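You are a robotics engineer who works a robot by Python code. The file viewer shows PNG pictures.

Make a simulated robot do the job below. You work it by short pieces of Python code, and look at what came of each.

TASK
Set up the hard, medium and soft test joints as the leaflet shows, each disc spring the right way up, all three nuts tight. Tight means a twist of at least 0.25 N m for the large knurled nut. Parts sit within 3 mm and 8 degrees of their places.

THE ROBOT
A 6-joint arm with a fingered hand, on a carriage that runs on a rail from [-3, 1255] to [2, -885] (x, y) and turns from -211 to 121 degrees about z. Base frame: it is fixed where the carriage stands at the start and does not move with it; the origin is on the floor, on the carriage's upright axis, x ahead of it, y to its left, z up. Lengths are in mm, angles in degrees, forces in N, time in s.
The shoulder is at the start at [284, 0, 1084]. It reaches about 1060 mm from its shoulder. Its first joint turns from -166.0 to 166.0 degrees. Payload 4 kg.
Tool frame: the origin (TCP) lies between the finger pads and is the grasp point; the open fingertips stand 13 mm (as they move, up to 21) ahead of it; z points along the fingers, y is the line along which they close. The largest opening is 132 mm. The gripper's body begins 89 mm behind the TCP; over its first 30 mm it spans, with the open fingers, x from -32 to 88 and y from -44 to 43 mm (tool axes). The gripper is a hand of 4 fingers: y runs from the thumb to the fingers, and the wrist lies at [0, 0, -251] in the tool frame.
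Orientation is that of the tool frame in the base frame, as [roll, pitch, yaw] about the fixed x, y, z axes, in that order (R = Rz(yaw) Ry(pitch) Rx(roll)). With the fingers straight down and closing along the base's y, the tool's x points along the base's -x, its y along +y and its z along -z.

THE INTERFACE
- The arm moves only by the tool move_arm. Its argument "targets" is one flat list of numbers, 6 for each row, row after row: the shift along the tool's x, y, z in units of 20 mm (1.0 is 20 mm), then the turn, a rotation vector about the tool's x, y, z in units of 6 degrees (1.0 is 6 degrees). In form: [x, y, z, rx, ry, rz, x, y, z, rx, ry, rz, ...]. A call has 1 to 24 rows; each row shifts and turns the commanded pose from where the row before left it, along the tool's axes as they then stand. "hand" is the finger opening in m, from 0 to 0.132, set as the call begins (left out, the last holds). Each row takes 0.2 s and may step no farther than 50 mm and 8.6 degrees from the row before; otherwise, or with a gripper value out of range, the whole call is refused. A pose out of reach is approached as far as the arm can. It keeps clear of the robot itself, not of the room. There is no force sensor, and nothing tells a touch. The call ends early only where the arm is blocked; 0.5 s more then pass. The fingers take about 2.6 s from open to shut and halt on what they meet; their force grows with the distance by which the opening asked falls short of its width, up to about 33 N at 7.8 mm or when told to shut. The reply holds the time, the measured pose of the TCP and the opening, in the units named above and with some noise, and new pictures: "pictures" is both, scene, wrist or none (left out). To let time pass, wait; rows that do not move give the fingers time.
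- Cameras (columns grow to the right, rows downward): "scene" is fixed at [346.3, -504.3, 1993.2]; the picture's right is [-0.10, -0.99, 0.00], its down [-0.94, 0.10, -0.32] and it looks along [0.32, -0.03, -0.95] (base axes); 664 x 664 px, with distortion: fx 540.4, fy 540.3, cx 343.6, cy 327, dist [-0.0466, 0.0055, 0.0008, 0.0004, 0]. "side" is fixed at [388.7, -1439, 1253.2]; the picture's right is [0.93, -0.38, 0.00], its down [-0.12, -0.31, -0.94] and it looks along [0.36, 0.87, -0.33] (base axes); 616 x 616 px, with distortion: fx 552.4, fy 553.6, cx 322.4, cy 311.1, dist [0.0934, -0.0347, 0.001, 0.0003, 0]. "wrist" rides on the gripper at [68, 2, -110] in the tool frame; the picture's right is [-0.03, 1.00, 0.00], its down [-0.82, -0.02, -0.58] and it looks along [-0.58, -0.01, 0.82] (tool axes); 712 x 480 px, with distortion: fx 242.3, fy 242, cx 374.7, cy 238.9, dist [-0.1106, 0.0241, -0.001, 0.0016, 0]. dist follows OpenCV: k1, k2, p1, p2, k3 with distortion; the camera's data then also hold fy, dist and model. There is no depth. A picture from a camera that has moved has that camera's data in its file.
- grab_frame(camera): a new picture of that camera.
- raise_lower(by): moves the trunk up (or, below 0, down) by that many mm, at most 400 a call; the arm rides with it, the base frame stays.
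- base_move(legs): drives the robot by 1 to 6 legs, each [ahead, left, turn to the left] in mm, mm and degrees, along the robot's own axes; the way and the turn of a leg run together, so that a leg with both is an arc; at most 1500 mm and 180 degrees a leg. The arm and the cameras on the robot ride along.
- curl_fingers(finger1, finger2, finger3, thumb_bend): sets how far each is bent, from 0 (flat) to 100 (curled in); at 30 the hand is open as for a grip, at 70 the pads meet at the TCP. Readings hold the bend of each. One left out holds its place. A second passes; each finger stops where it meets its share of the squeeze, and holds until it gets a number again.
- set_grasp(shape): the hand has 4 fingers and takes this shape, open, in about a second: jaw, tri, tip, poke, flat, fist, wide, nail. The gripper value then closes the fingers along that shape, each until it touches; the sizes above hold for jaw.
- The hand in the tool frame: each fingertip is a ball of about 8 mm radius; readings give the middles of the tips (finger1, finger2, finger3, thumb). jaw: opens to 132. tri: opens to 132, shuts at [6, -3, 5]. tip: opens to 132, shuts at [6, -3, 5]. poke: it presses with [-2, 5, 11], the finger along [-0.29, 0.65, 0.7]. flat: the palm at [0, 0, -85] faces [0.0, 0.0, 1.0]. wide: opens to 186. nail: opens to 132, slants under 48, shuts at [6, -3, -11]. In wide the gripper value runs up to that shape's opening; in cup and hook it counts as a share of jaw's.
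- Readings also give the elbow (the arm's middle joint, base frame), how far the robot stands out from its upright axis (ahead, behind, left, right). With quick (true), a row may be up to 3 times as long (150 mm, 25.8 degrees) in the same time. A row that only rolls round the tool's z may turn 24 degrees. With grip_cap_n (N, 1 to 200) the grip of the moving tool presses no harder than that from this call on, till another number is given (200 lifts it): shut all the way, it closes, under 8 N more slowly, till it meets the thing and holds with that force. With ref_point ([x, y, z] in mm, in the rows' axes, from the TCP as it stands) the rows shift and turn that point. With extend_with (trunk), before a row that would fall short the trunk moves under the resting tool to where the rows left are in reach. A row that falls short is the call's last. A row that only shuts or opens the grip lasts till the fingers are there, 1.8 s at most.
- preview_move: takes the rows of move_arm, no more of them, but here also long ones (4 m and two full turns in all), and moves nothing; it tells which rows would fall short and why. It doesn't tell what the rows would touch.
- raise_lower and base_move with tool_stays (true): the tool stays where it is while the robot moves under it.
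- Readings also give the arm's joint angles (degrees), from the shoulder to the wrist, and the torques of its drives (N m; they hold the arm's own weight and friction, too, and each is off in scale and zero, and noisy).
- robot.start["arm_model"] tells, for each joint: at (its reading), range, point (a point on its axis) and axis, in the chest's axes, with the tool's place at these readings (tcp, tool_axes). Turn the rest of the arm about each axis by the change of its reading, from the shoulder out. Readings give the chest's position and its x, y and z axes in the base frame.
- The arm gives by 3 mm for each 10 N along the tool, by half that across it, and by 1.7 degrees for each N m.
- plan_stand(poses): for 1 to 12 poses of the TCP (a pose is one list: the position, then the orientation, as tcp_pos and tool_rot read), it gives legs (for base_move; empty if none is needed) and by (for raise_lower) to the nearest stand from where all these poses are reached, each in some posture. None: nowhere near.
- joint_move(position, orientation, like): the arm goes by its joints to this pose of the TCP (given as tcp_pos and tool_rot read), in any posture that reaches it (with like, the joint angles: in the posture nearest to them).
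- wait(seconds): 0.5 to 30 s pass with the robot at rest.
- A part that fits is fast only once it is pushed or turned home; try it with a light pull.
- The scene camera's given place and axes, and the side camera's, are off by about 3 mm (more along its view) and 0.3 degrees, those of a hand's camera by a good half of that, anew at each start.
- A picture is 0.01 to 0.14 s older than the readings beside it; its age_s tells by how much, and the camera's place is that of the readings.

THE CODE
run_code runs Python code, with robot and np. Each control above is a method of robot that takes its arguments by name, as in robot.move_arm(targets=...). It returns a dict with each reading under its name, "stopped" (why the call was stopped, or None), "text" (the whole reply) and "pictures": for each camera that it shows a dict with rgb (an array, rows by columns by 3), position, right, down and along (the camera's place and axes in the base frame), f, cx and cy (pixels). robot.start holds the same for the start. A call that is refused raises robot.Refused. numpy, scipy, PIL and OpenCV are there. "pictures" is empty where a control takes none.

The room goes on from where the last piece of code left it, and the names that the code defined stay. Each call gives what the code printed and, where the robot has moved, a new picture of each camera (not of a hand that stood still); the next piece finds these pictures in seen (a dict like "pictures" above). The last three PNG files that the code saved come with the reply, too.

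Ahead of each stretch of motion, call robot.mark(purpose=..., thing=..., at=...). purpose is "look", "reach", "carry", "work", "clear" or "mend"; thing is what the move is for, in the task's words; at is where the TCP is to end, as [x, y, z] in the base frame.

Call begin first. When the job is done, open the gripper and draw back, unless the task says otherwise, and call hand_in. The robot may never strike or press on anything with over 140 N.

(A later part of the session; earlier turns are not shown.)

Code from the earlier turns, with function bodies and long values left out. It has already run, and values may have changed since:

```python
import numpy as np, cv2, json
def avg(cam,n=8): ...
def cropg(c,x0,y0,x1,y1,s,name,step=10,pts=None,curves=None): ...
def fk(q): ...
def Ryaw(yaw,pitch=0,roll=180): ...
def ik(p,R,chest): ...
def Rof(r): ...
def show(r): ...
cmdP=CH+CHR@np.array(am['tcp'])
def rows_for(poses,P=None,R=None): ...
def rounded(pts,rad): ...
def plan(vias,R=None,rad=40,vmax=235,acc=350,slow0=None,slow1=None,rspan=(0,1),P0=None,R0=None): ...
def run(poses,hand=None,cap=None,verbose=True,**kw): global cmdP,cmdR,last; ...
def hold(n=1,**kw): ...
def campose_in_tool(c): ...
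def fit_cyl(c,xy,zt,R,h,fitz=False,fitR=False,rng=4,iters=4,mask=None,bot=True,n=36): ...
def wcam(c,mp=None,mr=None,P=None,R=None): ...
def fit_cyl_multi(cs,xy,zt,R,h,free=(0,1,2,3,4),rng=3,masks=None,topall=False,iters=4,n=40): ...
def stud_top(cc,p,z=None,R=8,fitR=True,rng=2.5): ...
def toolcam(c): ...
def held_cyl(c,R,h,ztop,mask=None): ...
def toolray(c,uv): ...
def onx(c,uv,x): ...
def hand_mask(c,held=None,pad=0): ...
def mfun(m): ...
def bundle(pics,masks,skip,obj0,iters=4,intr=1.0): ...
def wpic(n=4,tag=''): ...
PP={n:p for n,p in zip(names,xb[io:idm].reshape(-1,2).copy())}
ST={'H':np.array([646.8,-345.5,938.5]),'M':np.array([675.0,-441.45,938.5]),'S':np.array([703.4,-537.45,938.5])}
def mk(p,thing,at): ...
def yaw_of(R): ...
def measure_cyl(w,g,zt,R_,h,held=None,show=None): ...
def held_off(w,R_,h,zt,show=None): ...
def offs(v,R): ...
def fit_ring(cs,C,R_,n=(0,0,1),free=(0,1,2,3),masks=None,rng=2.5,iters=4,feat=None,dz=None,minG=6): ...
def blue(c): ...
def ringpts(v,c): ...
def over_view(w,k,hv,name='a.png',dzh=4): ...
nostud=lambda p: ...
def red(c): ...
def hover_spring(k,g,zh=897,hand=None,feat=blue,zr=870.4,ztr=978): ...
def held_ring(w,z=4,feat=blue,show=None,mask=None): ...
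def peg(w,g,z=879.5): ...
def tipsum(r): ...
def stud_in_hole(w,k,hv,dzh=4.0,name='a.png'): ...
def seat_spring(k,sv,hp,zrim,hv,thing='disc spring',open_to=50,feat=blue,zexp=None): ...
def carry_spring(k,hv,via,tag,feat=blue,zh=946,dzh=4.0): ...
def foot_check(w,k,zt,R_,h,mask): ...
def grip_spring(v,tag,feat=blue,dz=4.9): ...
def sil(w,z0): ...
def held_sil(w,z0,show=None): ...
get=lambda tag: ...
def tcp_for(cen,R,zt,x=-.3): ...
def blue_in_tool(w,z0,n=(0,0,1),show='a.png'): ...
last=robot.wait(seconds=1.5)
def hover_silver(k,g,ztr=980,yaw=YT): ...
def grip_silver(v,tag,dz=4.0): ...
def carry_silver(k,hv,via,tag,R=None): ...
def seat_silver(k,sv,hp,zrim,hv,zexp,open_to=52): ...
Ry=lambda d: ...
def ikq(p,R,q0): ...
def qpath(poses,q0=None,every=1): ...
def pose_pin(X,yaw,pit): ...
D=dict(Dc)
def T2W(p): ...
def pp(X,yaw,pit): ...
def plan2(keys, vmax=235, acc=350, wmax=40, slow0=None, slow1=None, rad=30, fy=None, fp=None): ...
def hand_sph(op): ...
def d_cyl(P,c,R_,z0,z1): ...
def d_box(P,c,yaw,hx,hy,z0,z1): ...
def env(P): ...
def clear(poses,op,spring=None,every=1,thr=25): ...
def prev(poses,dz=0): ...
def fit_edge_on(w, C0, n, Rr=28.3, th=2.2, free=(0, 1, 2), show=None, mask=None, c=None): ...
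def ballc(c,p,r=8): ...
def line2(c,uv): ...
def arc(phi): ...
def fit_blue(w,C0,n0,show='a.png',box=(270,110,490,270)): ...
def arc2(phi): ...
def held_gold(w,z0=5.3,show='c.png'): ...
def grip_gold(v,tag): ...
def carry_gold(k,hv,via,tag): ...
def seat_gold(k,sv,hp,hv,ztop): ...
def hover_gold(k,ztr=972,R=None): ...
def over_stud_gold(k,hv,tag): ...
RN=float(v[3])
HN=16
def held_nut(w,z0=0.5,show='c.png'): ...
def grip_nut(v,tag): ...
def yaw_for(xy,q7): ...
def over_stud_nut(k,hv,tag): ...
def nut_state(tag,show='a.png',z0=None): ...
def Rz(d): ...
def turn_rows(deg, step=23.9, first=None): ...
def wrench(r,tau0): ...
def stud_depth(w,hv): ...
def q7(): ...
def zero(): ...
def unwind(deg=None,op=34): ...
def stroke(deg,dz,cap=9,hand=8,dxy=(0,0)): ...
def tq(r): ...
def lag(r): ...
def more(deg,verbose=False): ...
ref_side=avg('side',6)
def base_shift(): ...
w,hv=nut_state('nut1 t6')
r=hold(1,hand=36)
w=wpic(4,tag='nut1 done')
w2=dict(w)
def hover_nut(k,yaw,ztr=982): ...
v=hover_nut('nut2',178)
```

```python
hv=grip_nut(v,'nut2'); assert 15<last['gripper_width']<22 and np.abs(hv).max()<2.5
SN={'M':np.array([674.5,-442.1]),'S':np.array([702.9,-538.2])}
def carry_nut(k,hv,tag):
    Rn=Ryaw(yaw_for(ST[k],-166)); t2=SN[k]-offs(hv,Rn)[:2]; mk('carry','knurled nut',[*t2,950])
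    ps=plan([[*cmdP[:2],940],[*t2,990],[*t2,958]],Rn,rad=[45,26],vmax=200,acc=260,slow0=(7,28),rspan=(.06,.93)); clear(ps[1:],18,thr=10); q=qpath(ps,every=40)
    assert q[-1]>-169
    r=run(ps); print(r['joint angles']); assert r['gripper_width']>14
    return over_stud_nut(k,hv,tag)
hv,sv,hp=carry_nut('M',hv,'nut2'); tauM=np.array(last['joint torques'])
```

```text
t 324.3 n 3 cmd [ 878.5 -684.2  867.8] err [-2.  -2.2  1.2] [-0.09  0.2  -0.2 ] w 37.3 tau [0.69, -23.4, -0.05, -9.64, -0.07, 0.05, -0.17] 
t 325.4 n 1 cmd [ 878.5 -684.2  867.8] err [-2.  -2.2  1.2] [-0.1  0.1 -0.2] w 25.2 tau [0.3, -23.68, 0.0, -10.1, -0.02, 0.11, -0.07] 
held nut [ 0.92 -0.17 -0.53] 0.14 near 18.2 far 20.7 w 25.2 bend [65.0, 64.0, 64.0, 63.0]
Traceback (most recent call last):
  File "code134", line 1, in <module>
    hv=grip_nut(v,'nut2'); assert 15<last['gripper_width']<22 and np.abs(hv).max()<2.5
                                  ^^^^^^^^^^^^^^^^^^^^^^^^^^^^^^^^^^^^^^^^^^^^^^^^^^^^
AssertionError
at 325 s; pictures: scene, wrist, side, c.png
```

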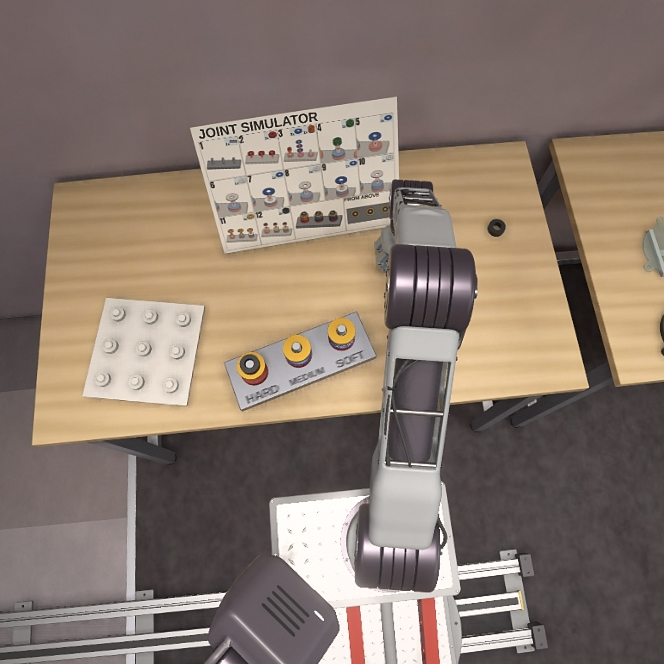

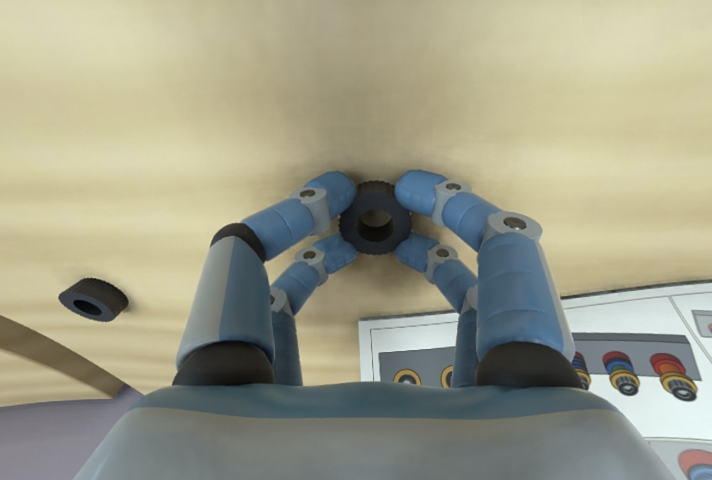

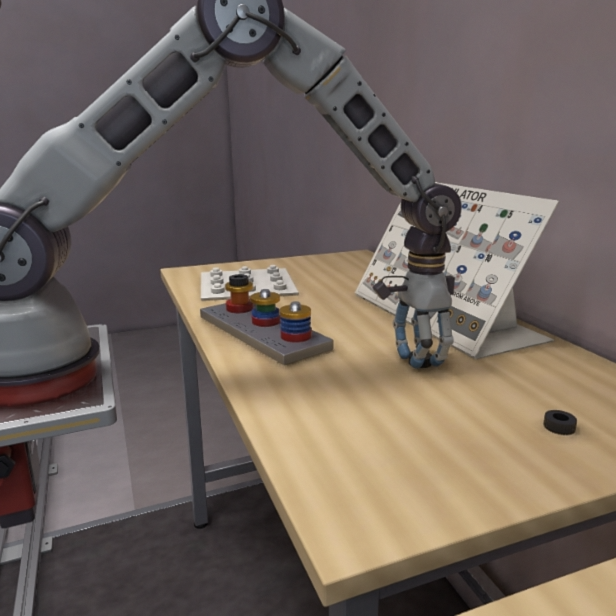

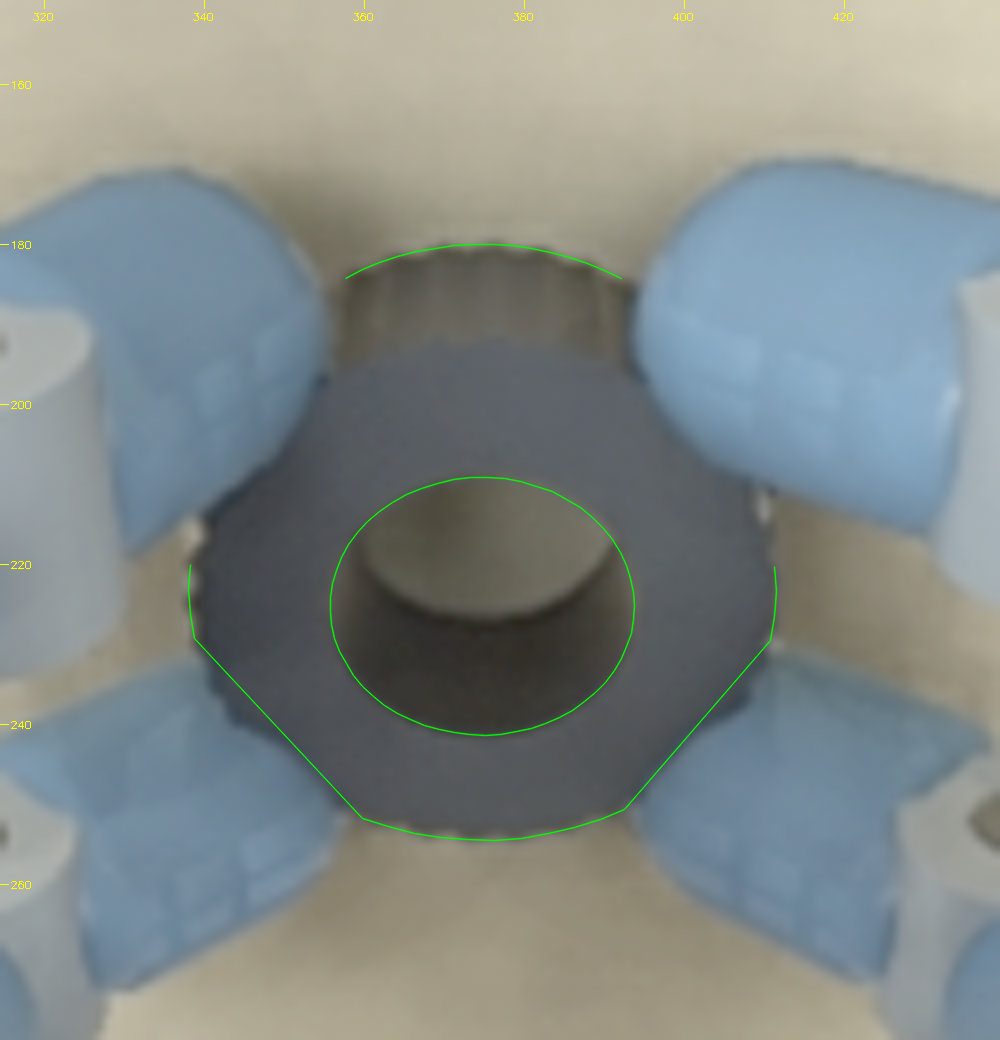

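```python
r=hold(1,hand=7,cap=9); w=wpic(3,tag='nut2 grip2'); hv=held_nut(w); print(r['fingertips'])
```

```text
t 326.1 n 1 cmd [ 878.5 -684.2  867.8] err [-1.9 -2.2  1.4] [-0.1  0.1 -0.2] w 24.5 tau [0.41, -23.71, -0.06, -9.87, -0.03, 0.09, -0.05] 
held nut [ 0.93 -0.2  -0.61] 0.15 near 17.1 far 20.7 w 24.5 bend [65.0, 64.0, 64.0, 63.0]
[[18.4, 16.5, 3.9], [-17.7, 18.3, 3.8], [-17.2, -18.4, 4.5], [18.3, -16.6, 4.5]]
at 326 s; pictures: scene, wrist, side, c.png
```

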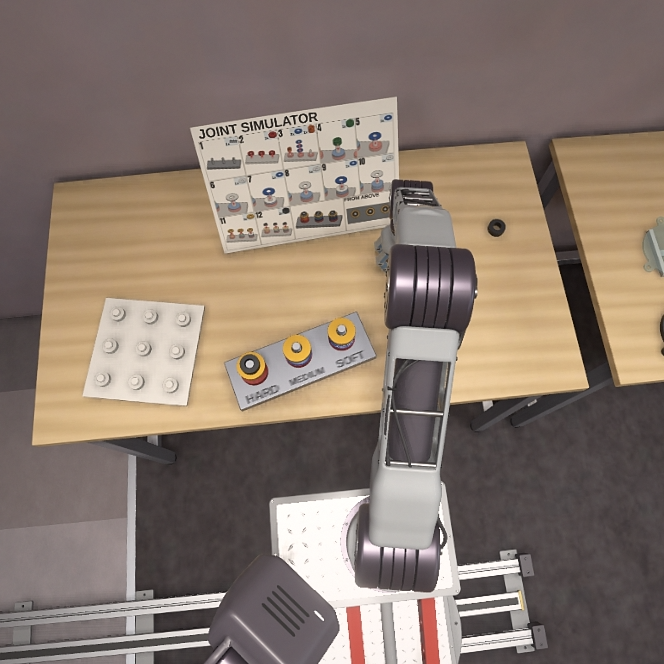

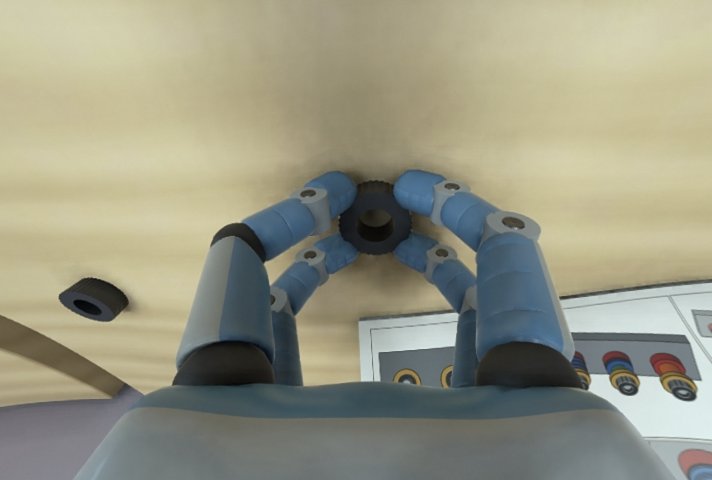

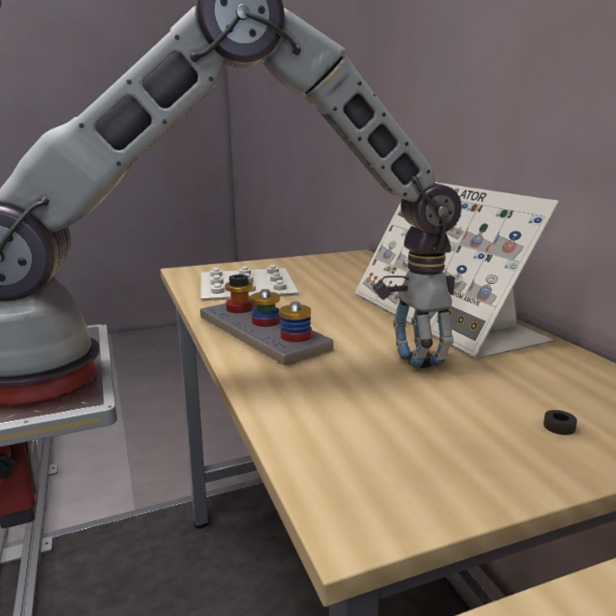

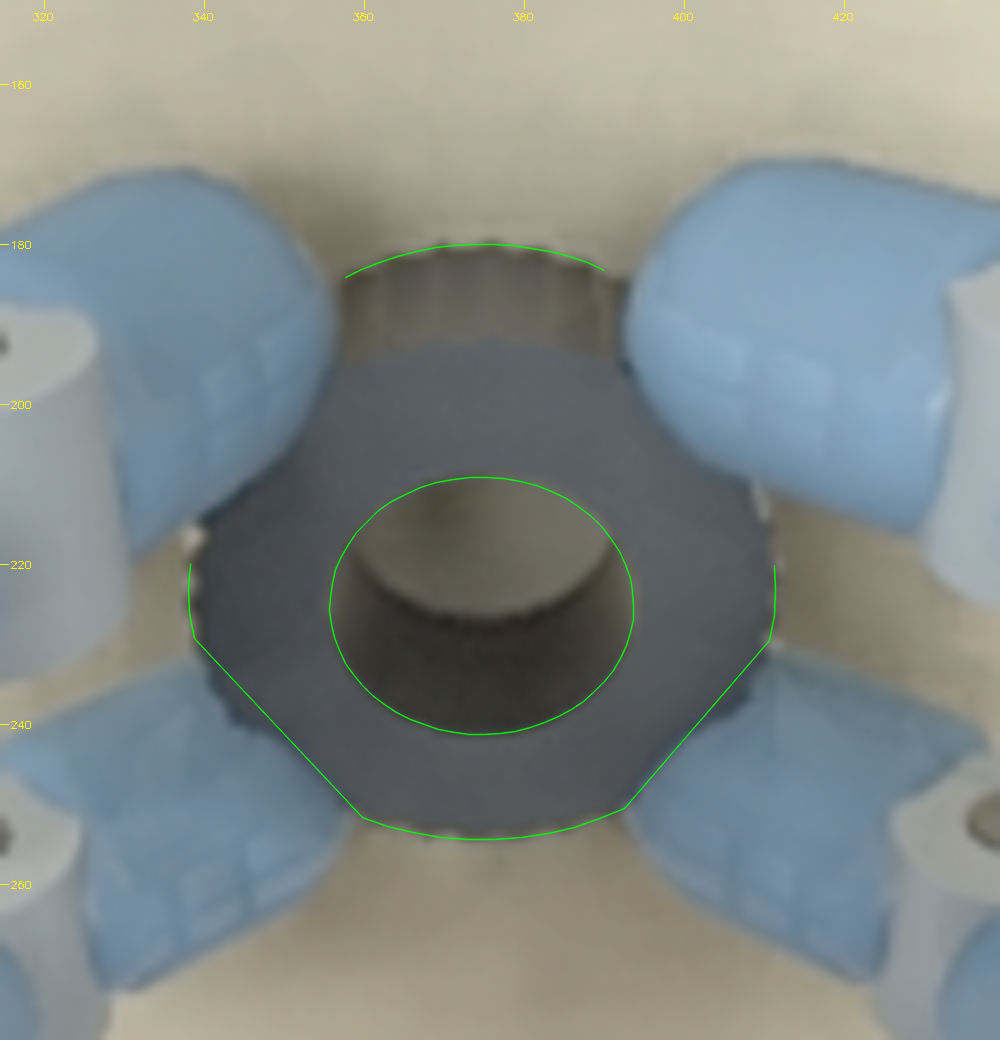

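```python
SN={'M':np.array([674.5,-442.1]),'S':np.array([702.9,-538.2])}
def carry_nut(k,hv,tag):
    Rn=Ryaw(yaw_for(ST[k],-166)); t2=SN[k]-offs(hv,Rn)[:2]; mk('carry','knurled nut',[*t2,950])
    ps=plan([[*cmdP[:2],940],[*t2,990],[*t2,958]],Rn,rad=[45,26],vmax=200,acc=260,slow0=(7,28),rspan=(.06,.93)); clear(ps[1:],18,thr=10); q=qpath(ps,every=40)
    assert q[-1]>-169
    r=run(ps); print(r['joint angles']); assert r['gripper_width']>14
    return over_stud_nut(k,hv,tag)
hv,sv,hp=carry_nut('M',hv,'nut2')
```

```text
0 [ 879. -684.  873.] [ 10.  42.  95.   0.  43. -98.] dq 0.0 0.0
18 [ 674. -443.  958.] [ -20.   15.  127.    0.   38. -166.] dq 1.0 0.0
t 330.5 n 19 cmd [ 674.4 -443.   958. ] err [ 0.2 -2.1  1. ] [ 0.09  0.11 -0.04] w 23.4 tau [0.07, -14.4, 0.1, -8.71, 0.04, 0.19, -0.14] 
[-19.7, 15.4, 0.0, 126.8, 0.2, 37.9, -166.0]
held nut [ 0.76 -0.27  0.13] 0.18 near 16.0 far 18.2 w 23.4 bend [66.0, 65.0, 65.0, 64.0]
stud [ 675.4  -441.82] 0.13 32 washer [ 675.   -442.14] 0.05 hole at [ 674.59 -442.26  958.13]
at 331 s; pictures: scene, wrist, side, a.png
```

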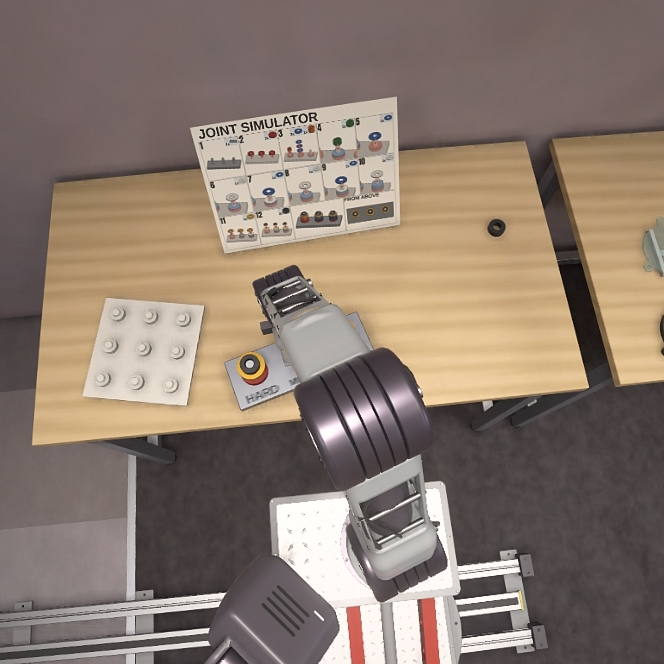

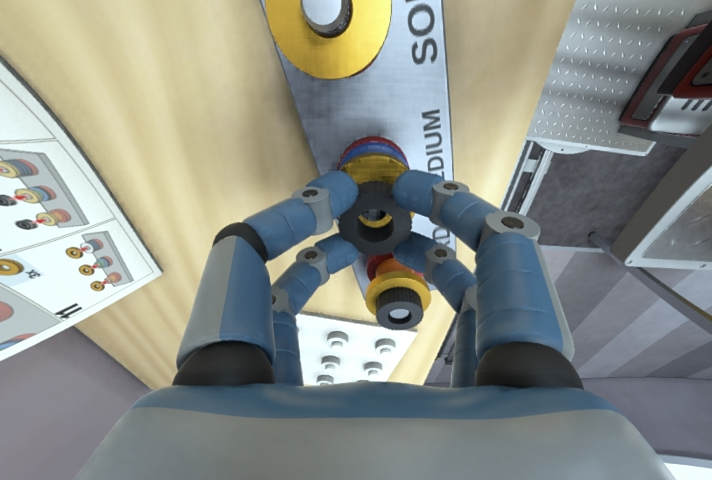

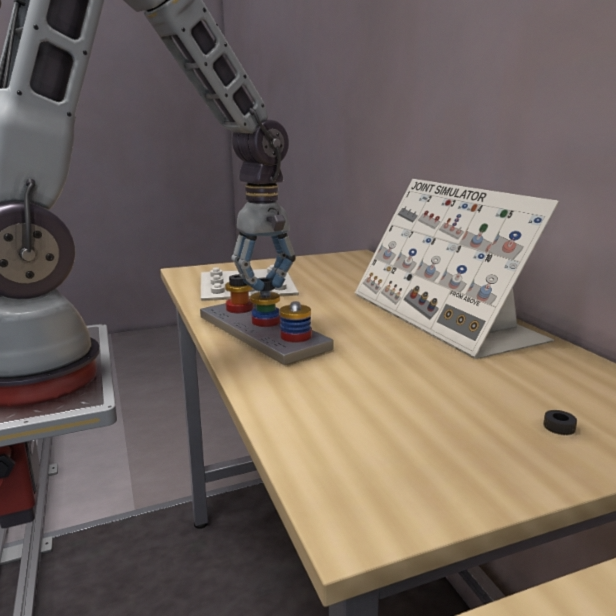

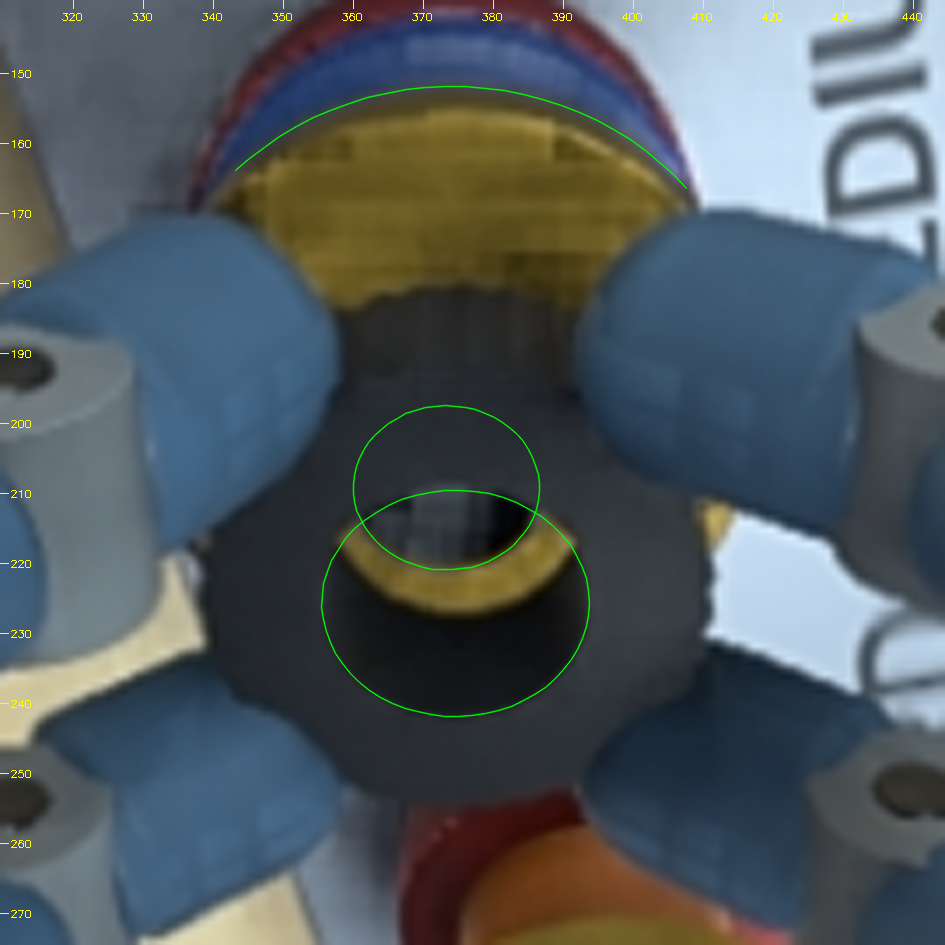

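```python
tau0=np.array([.4,-14.6,0,-8.55,0,.1,-.1])
t2=cmdP[:2]+(np.array([675.25,-441.9])-hp[:2])
r=run(plan([[*t2,956.8],[*t2,948.7]],rad=1,vmax=16)); print(wrench(r,tau0).round(1))
w,hv=nut_state('nut2 down'); print(stud_depth(w,hv))
```

```text
t 331.8 n 4 cmd [ 675.1 -442.7  948.7] err [-0.2 -0.3  0.1] [ 0.01 -0.1  -0.14] w 23.4 tau [0.43, -14.82, 0.1, -9.43, -0.38, 0.2, -0.02] 
[-0.4  1.9 -1.8]
held nut [ 1.06 -0.23 -0.33] 0.17 near 16.0 far 18.2 w 23.4 bend [66.0, 65.0, 65.0, 64.0]
(np.float64(10.2), np.float64(28.2))
at 332 s; pictures: scene, wrist, side, a.png
```

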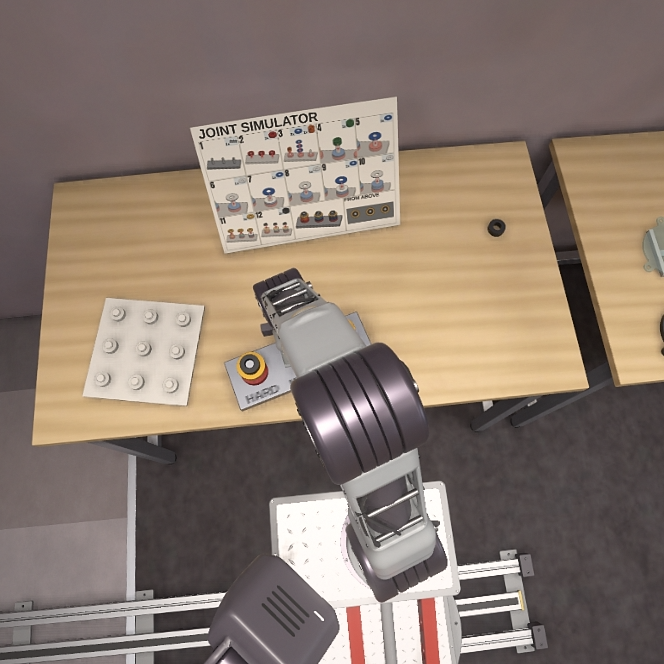

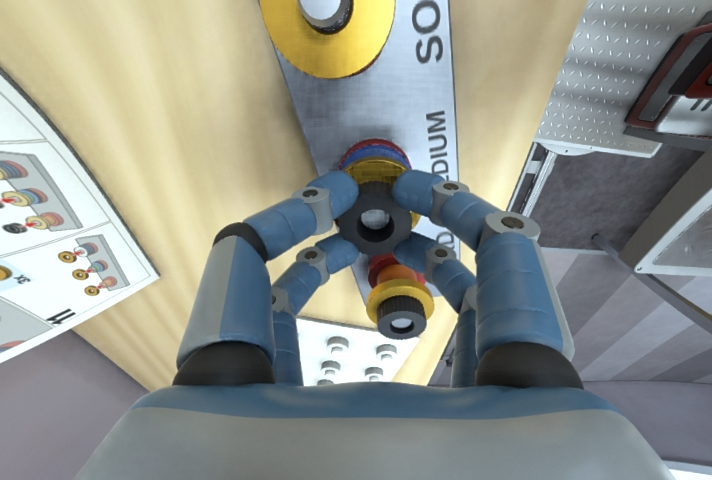

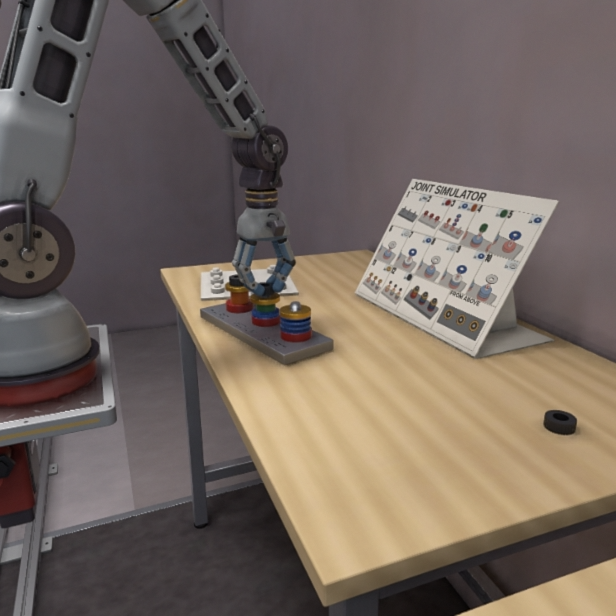

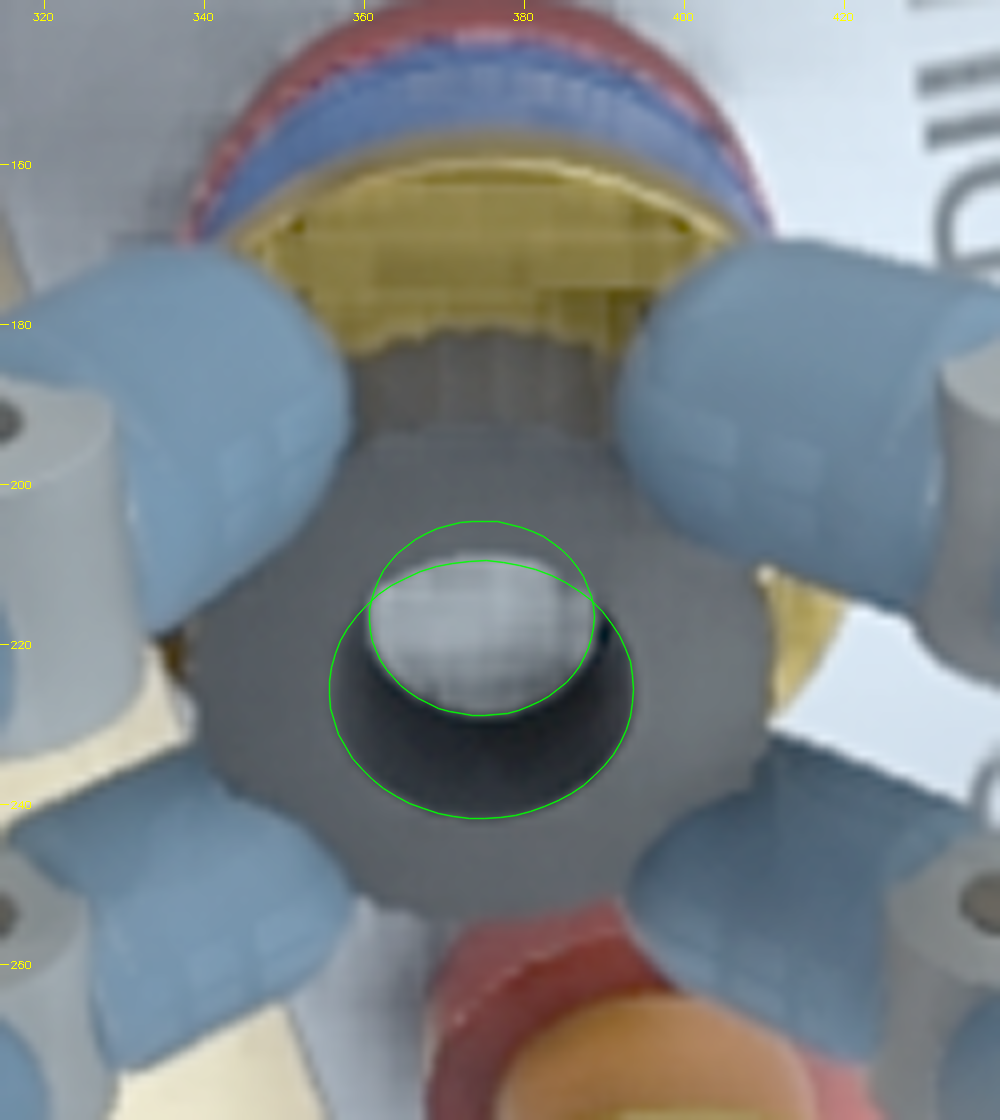

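```python
mk('work','knurled nut',[675,-441.8,942.5])
r=run(turn_rows(332,first=[675.05,-441.8,947.2])); print(r['joint angles'],wrench(r,tau0).round(1),tq(r))
w,hv=nut_state('nut2 t1'); print(stud_depth(w,hv))
```

```text
t 335.3 n 15 cmd [ 675.  -441.8  947.2] err [-1.5 -1.7  0.4] [ 0.11  0.19 -0.14] w 23.7 tau [0.85, -14.94, -0.18, -10.12, -0.04, 0.1, -0.05] 
[-19.8, 16.7, 0.0, 127.2, 0.2, 36.2, 166.1] [-0.3  0.4 -2.6] 0.039999999999999994
held nut [0.49 0.06 0.14] 0.21 near 16.2 far 18.2 w 23.7 bend [66.0, 65.0, 65.0, 63.0]
(np.float64(8.65), np.float64(43.2))
at 335 s; pictures: scene, wrist, side, a.png
```

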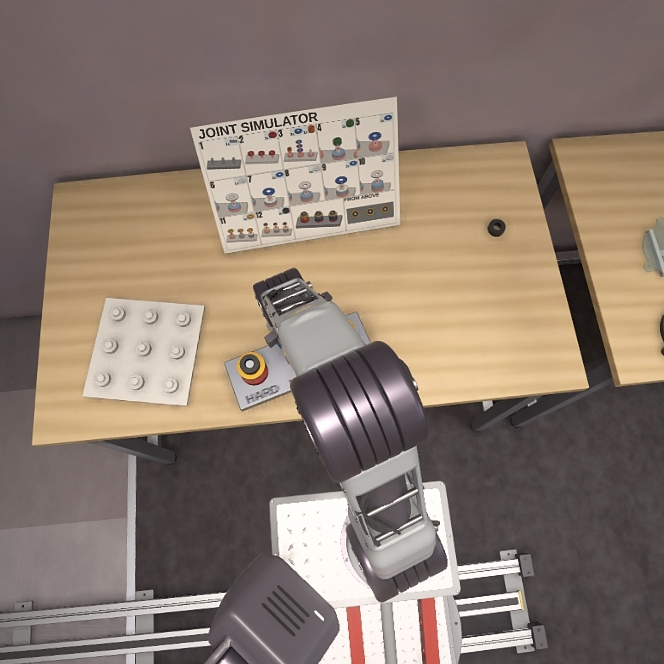

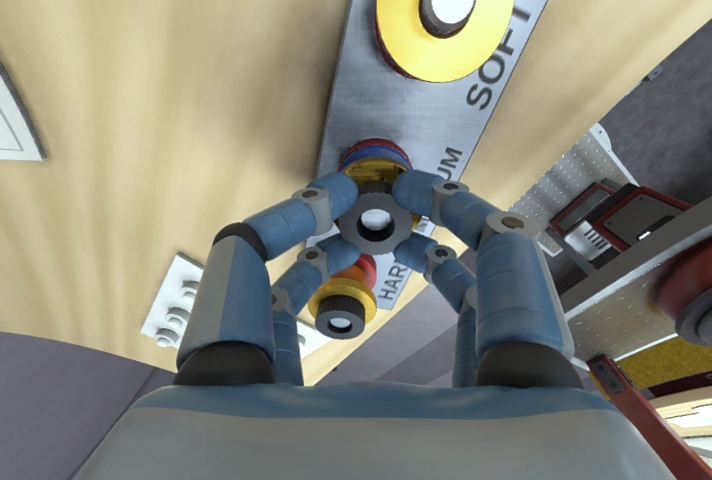

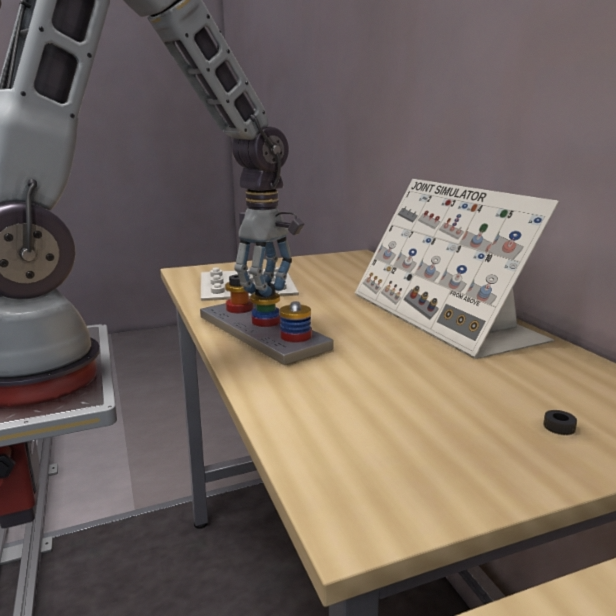

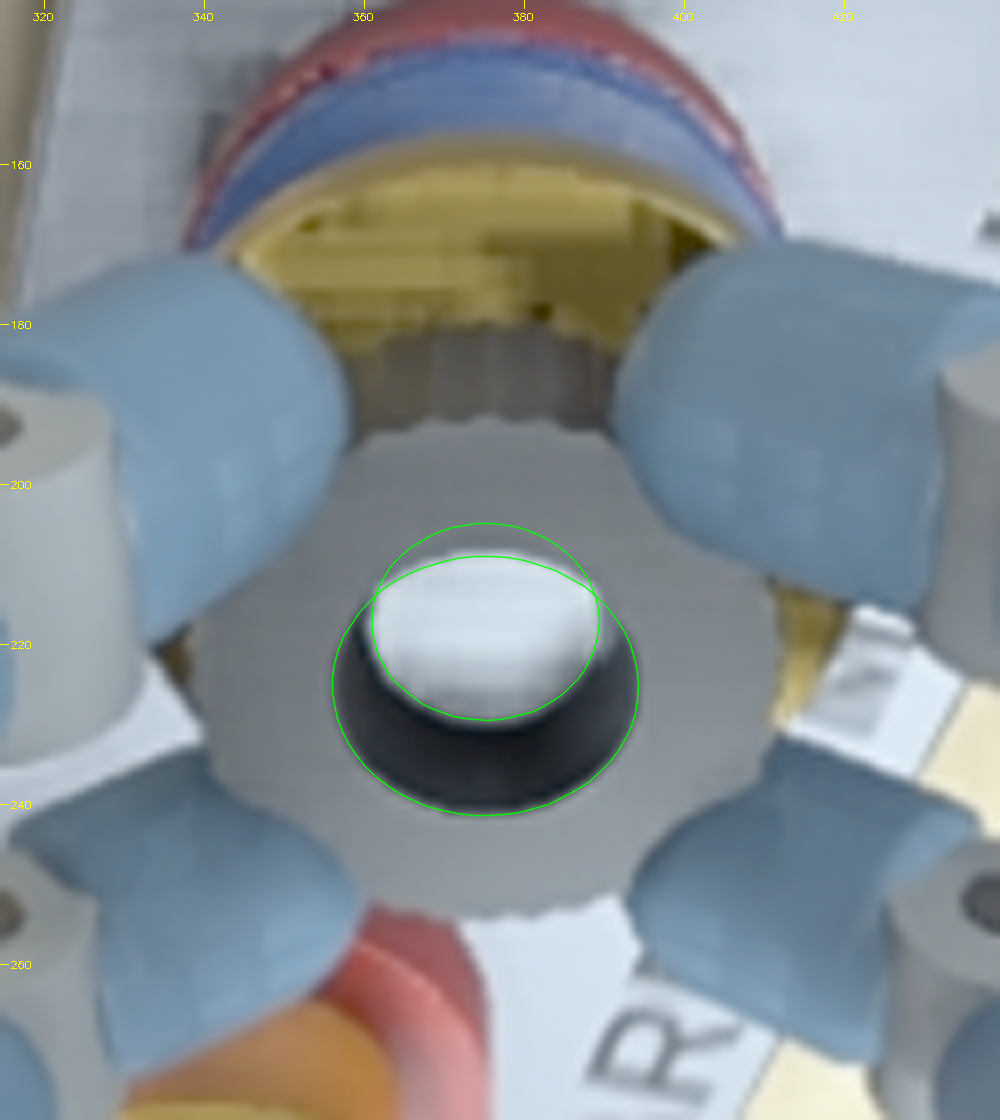

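```python
for i in range(3):
    unwind(); r=stroke(332,1.4); w,hv=nut_state('nut2 t%d'%(i+2)); d=stud_depth(w,hv); print('depth',d,'torque',round(tq(r),2))
    if tq(r)>.16 or d[0]<5.2: break
```

```text
t 339.5 n 15 cmd [ 675.  -441.8  947.2] err [-1.4 -1.3  0.8] [ 0.18  0.22 -0.04] w 34.9 tau [0.24, -14.31, -0.15, -8.45, -0.15, 0.0, -0.04] 
t 343.8 n 16 cmd [ 675.  -441.8  945.8] err [-0.2 -0.5  0.5] [ 0.08  0.06 -0.24] w 22.3 tau [0.43, -15.79, -0.18, -9.69, 0.02, -0.01, -0.09] 
   q7 166.2 F [-0.4 -0.2 -3. ]
held nut [-0.22 -0.12  0.92] 0.34 near 15.8 far 16.1 w 22.3 bend [65.0, 65.0, 65.0, 64.0]
depth (np.float64(7.25), np.float64(53.8)) torque 0.0
t 348.3 n 15 cmd [ 675.  -441.8  945.8] err [-0.9 -0.9  0.8] [ 0.09  0.11 -0.04] w 34.4 tau [0.57, -13.71, -0.13, -8.65, 0.0, 0.18, -0.1] 
t 352.6 n 16 cmd [ 675.  -441.8  944.4] err [ 0.1 -2.3 -0.4] [ 0.06 -0.08 -0.04] w 16.8 tau [0.61, -14.56, -0.23, -9.41, 0.04, 0.11, -0.06] 
   q7 165.8 F [-0.  -0.1 -1.1]
held nut [0.16 0.29 0.16] 0.16 near 15.9 far 17.7 w 16.8 bend [65.0, 65.0, 65.0, 65.0]
depth (np.float64(5.85), np.float64(87.3)) torque 0.03
t 357.1 n 15 cmd [ 675.  -441.8  944.4] err [ 0.2 -2.2  0.1] [-0.11  0.09  0.26] w 33.3 tau [0.05, -14.38, -0.27, -8.26, -0.11, 0.01, -0.02] 
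t 361.6 n 16 cmd [ 675.  -441.8  943. ] err [-0.1 -0.5 -0. ] [ 0.   -0.   -0.14] w 17.4 tau [-0.13, -14.88, -0.05, -9.49, -0.06, 0.15, -0.05] 
   q7 166.2 F [ 0.1  0.  -1.8]
held nut [0.11 0.13 0.37] 0.15 near 17.1 far 16.9 w 17.4 bend [65.0, 65.0, 65.0, 65.0]
depth (np.float64(4.4), np.float64(105.2)) torque 0.04
at 362 s; pictures: scene, wrist, side, a.png
```

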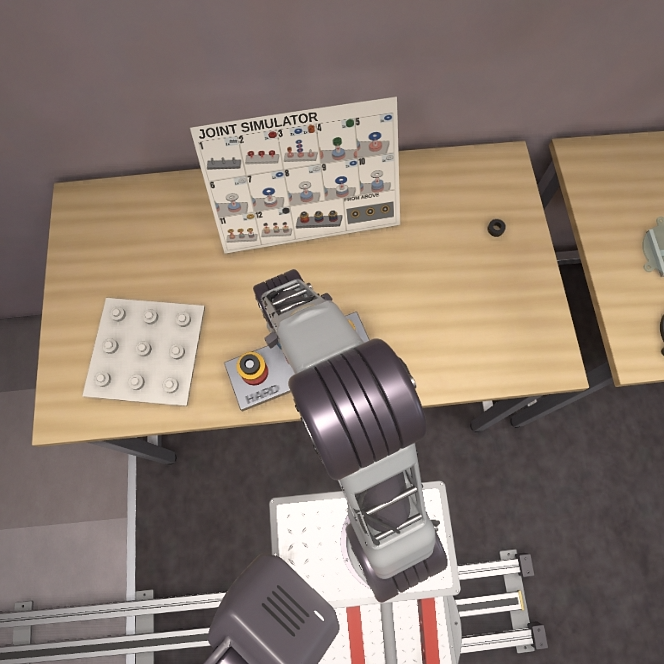

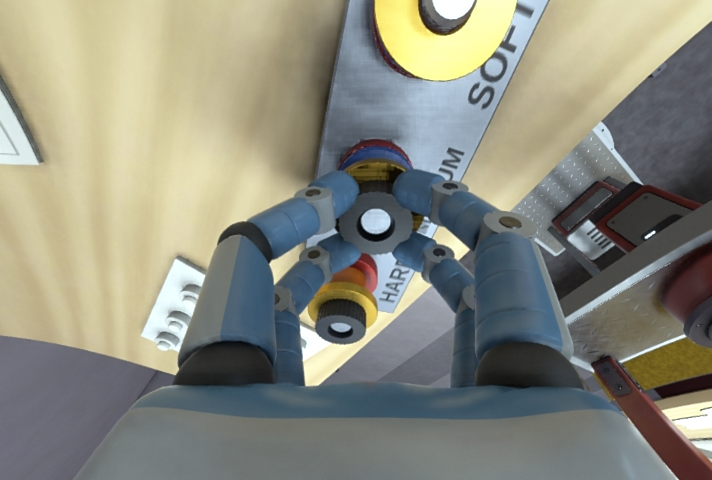

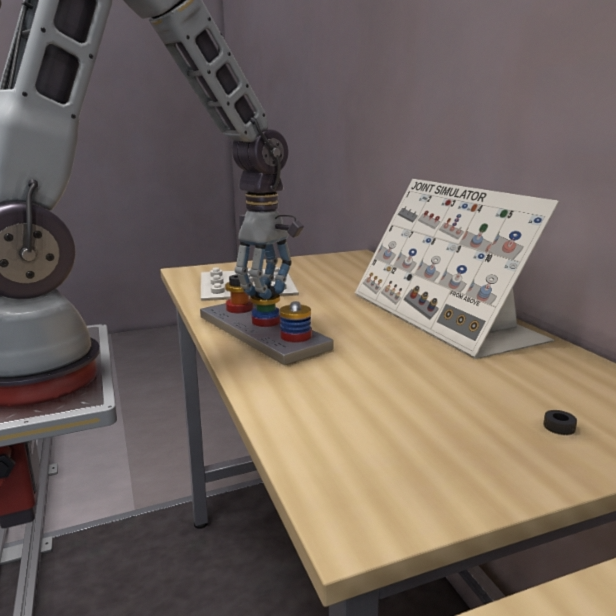

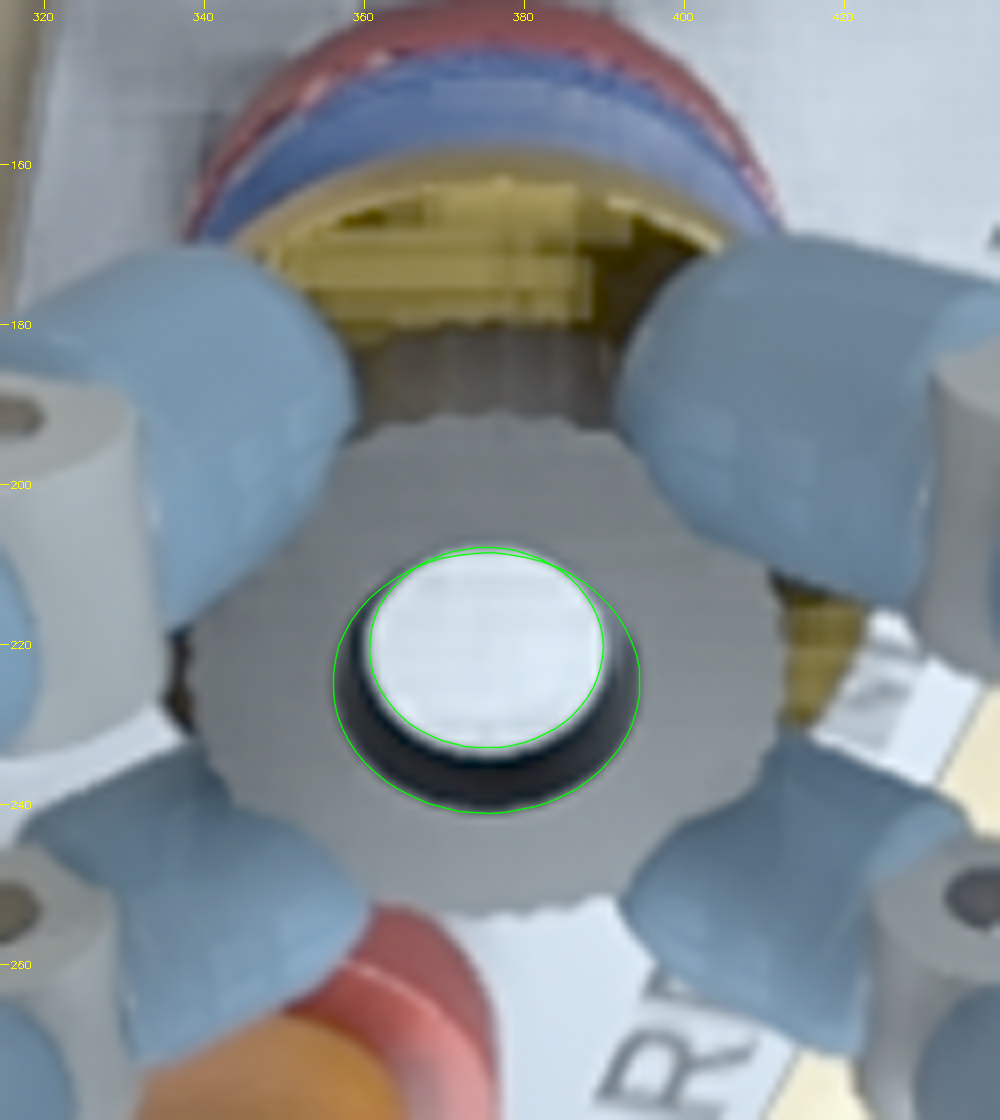

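```python
def tighten(goal=.5):
    r=last
    while tq(r)<goal and q7()<160:
        r=more(min(23.9 if tq(r)<.2 else 14,167-q7()))
    return r
unwind(); r=stroke(32,0.5,cap=14,hand=5); print(round(tq(r),2))
r=tighten(); print('base px',base_shift())
w,hv=nut_state('nut2 t5'); print(stud_depth(w,hv),r['fingertips'])
```

```text
t 365.9 n 15 cmd [ 675.  -441.8  943. ] err [-0.1  0.1  1.5] [0.08 0.21 0.26] w 34.8 tau [0.37, -14.17, -0.01, -8.03, -0.09, 0.01, -0.04] 
t 368.0 n 4 cmd [ 675.  -441.8  942.5] err [-1.8 -0.6 -0.3] [ 0.04  0.09 -0.14] w 20.9 tau [0.45, -14.47, -0.09, -8.6, 0.06, -0.06, 0.0] 
   q7 -134.1 F [-0.5 -0.5  0.7]
0.09
   q7 -109.9 torque -0.04 lag -0.34 w 19.8 F [ 0.  -0.2  0.5]
   q7 -86.1 torque -0.02 lag 0.06 w 20.2 F [ 0.2 -0.5 -1.9]
   q7 -62.1 torque 0.00 lag -0.04 w 19.8 F [-0.2 -0.1 -1.6]
   q7 -38.4 torque 0.02 lag 0.16 w 20.3 F [-0.3 -0.5 -2.2]
   q7 -14.7 torque 0.00 lag 0.26 w 19.5 F [-0.2 -0.1 -2.8]
   q7 9.1 torque 0.16 lag 0.16 w 19.0 F [-0.2 -0.6 -2. ]
   q7 32.8 torque 0.64 lag 0.76 w 19.1 F [ 0.4 -2.1 -3.1]
base px [-0.34  0.02]
held nut [0.29 0.19 0.09] 0.2 near 15.2 far 15.4 w 19.1 bend [66.0, 65.0, 66.0, 65.0]
(np.float64(3.6), np.float64(118.8)) [[18.1, 15.5, 5.0], [-17.1, 16.1, 4.5], [-17.3, -15.3, 3.3], [18.9, -15.7, 4.9]]
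at 373 s; pictures: scene, wrist, side, a.png
```

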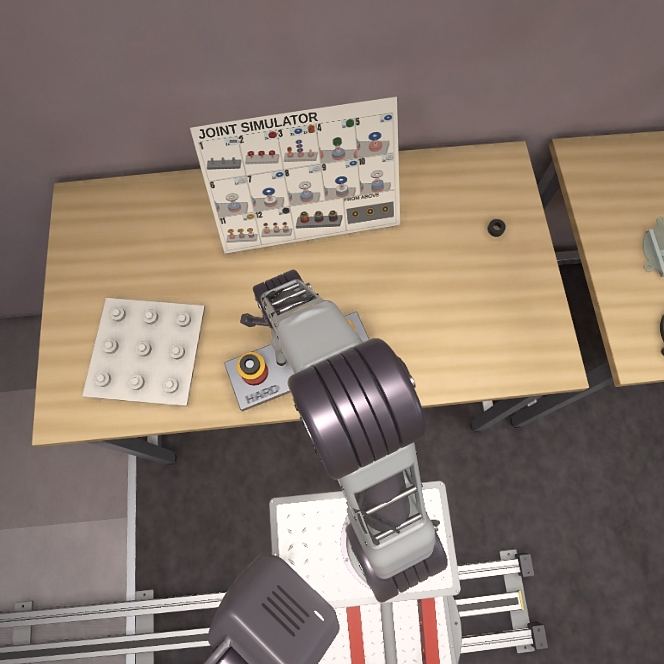

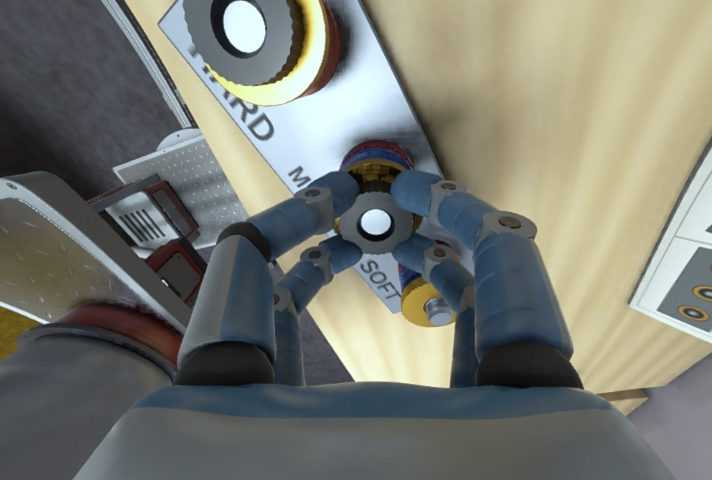

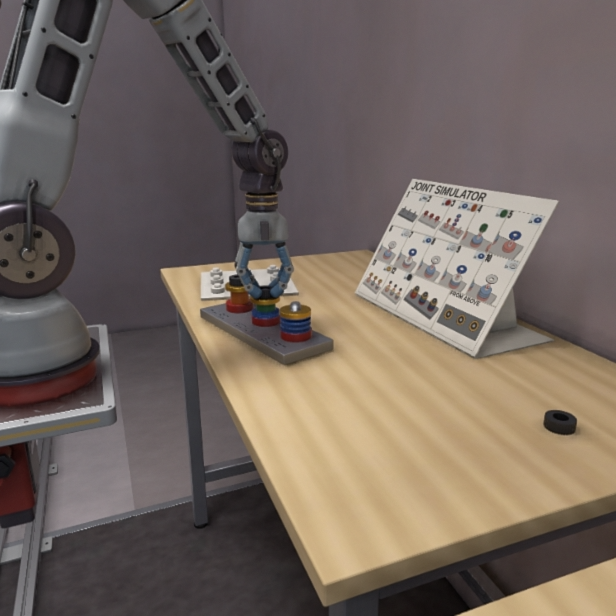

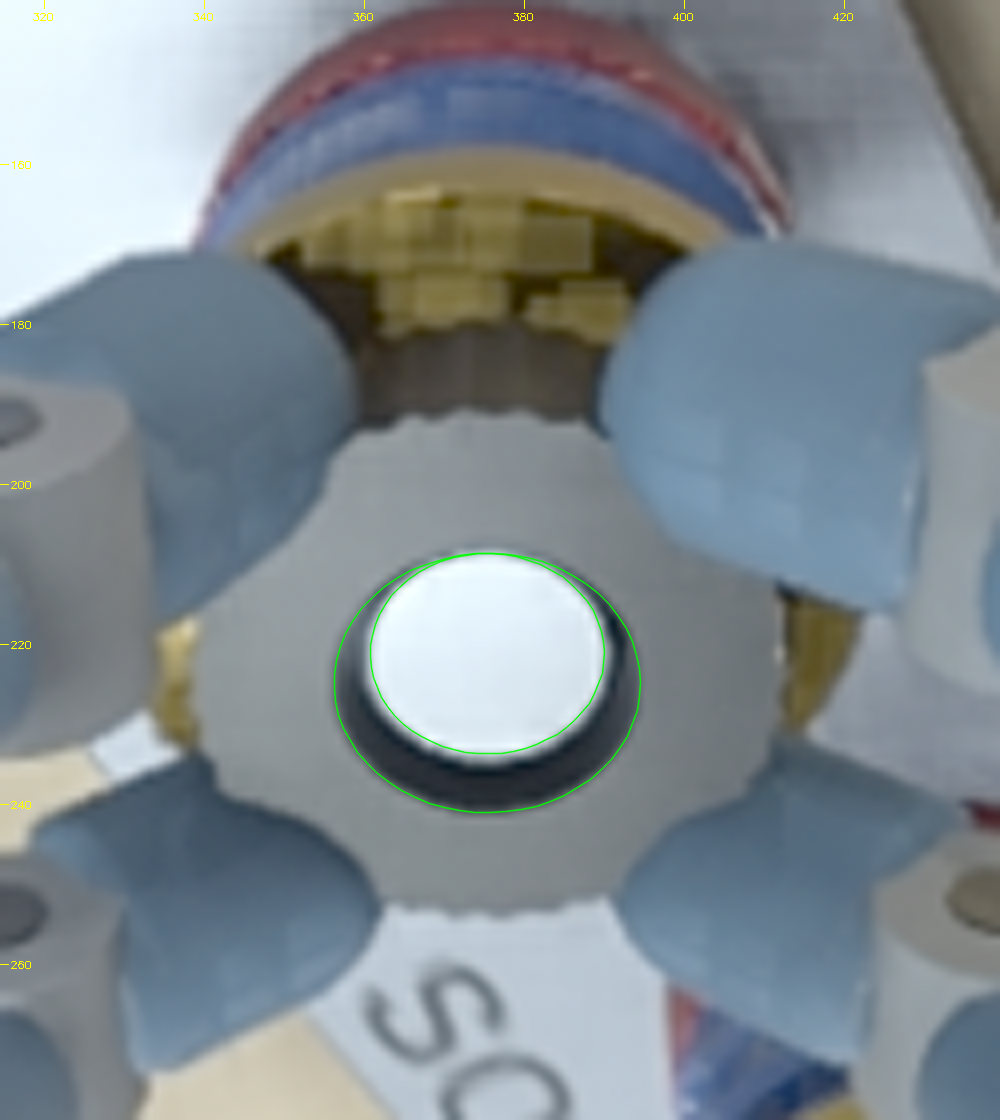

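```python
mk('clear','knurled nut',[*cmdP[:2],975])
r=hold(1,hand=36); print('released torque',round(tq(r),2))
w=wpic(4,tag='nut2 done')
v=hover_nut('nut3',165,ztr=984)
print('base px',base_shift())
sd=avg('side',10); D['rgb']=sd['rgb']; cropg(D,195,260,345,370,7,'b.png',step=10)
```

```text
t 374.1 n 1 cmd [ 675.  -441.8  942.5] err [-0.2 -1.4  1. ] [-0.12 -0.07  0.06] w 35.3 tau [0.42, -14.0, 0.04, -8.19, -0.02, 0.07, -0.06] 
released torque 0.03
0 [ 675. -442.  951.] [-20.  16. 127.   0.  37.  33.] dq 1.0 0.0
18 [ 947. -933.  894.] [  28.   60.   53.    0.   66. -103.] dq 1.0 0.0
t 378.4 n 19 cmd [ 946.5 -932.6  894. ] err [-0.6 -0.9  1.4] [ 0.22  0.04 -0.1 ] w 36.1 tau [0.45, -28.76, -0.08, -11.17, -0.04, 0.03, -0.09] 
nut3 [ 944.18 -932.73  867.3    19.59] 0.16 shift [-2.3 -0.1]
base px [0.48 0.1 ]
at 378 s; pictures: scene, wrist, side, a.png, b.png
```

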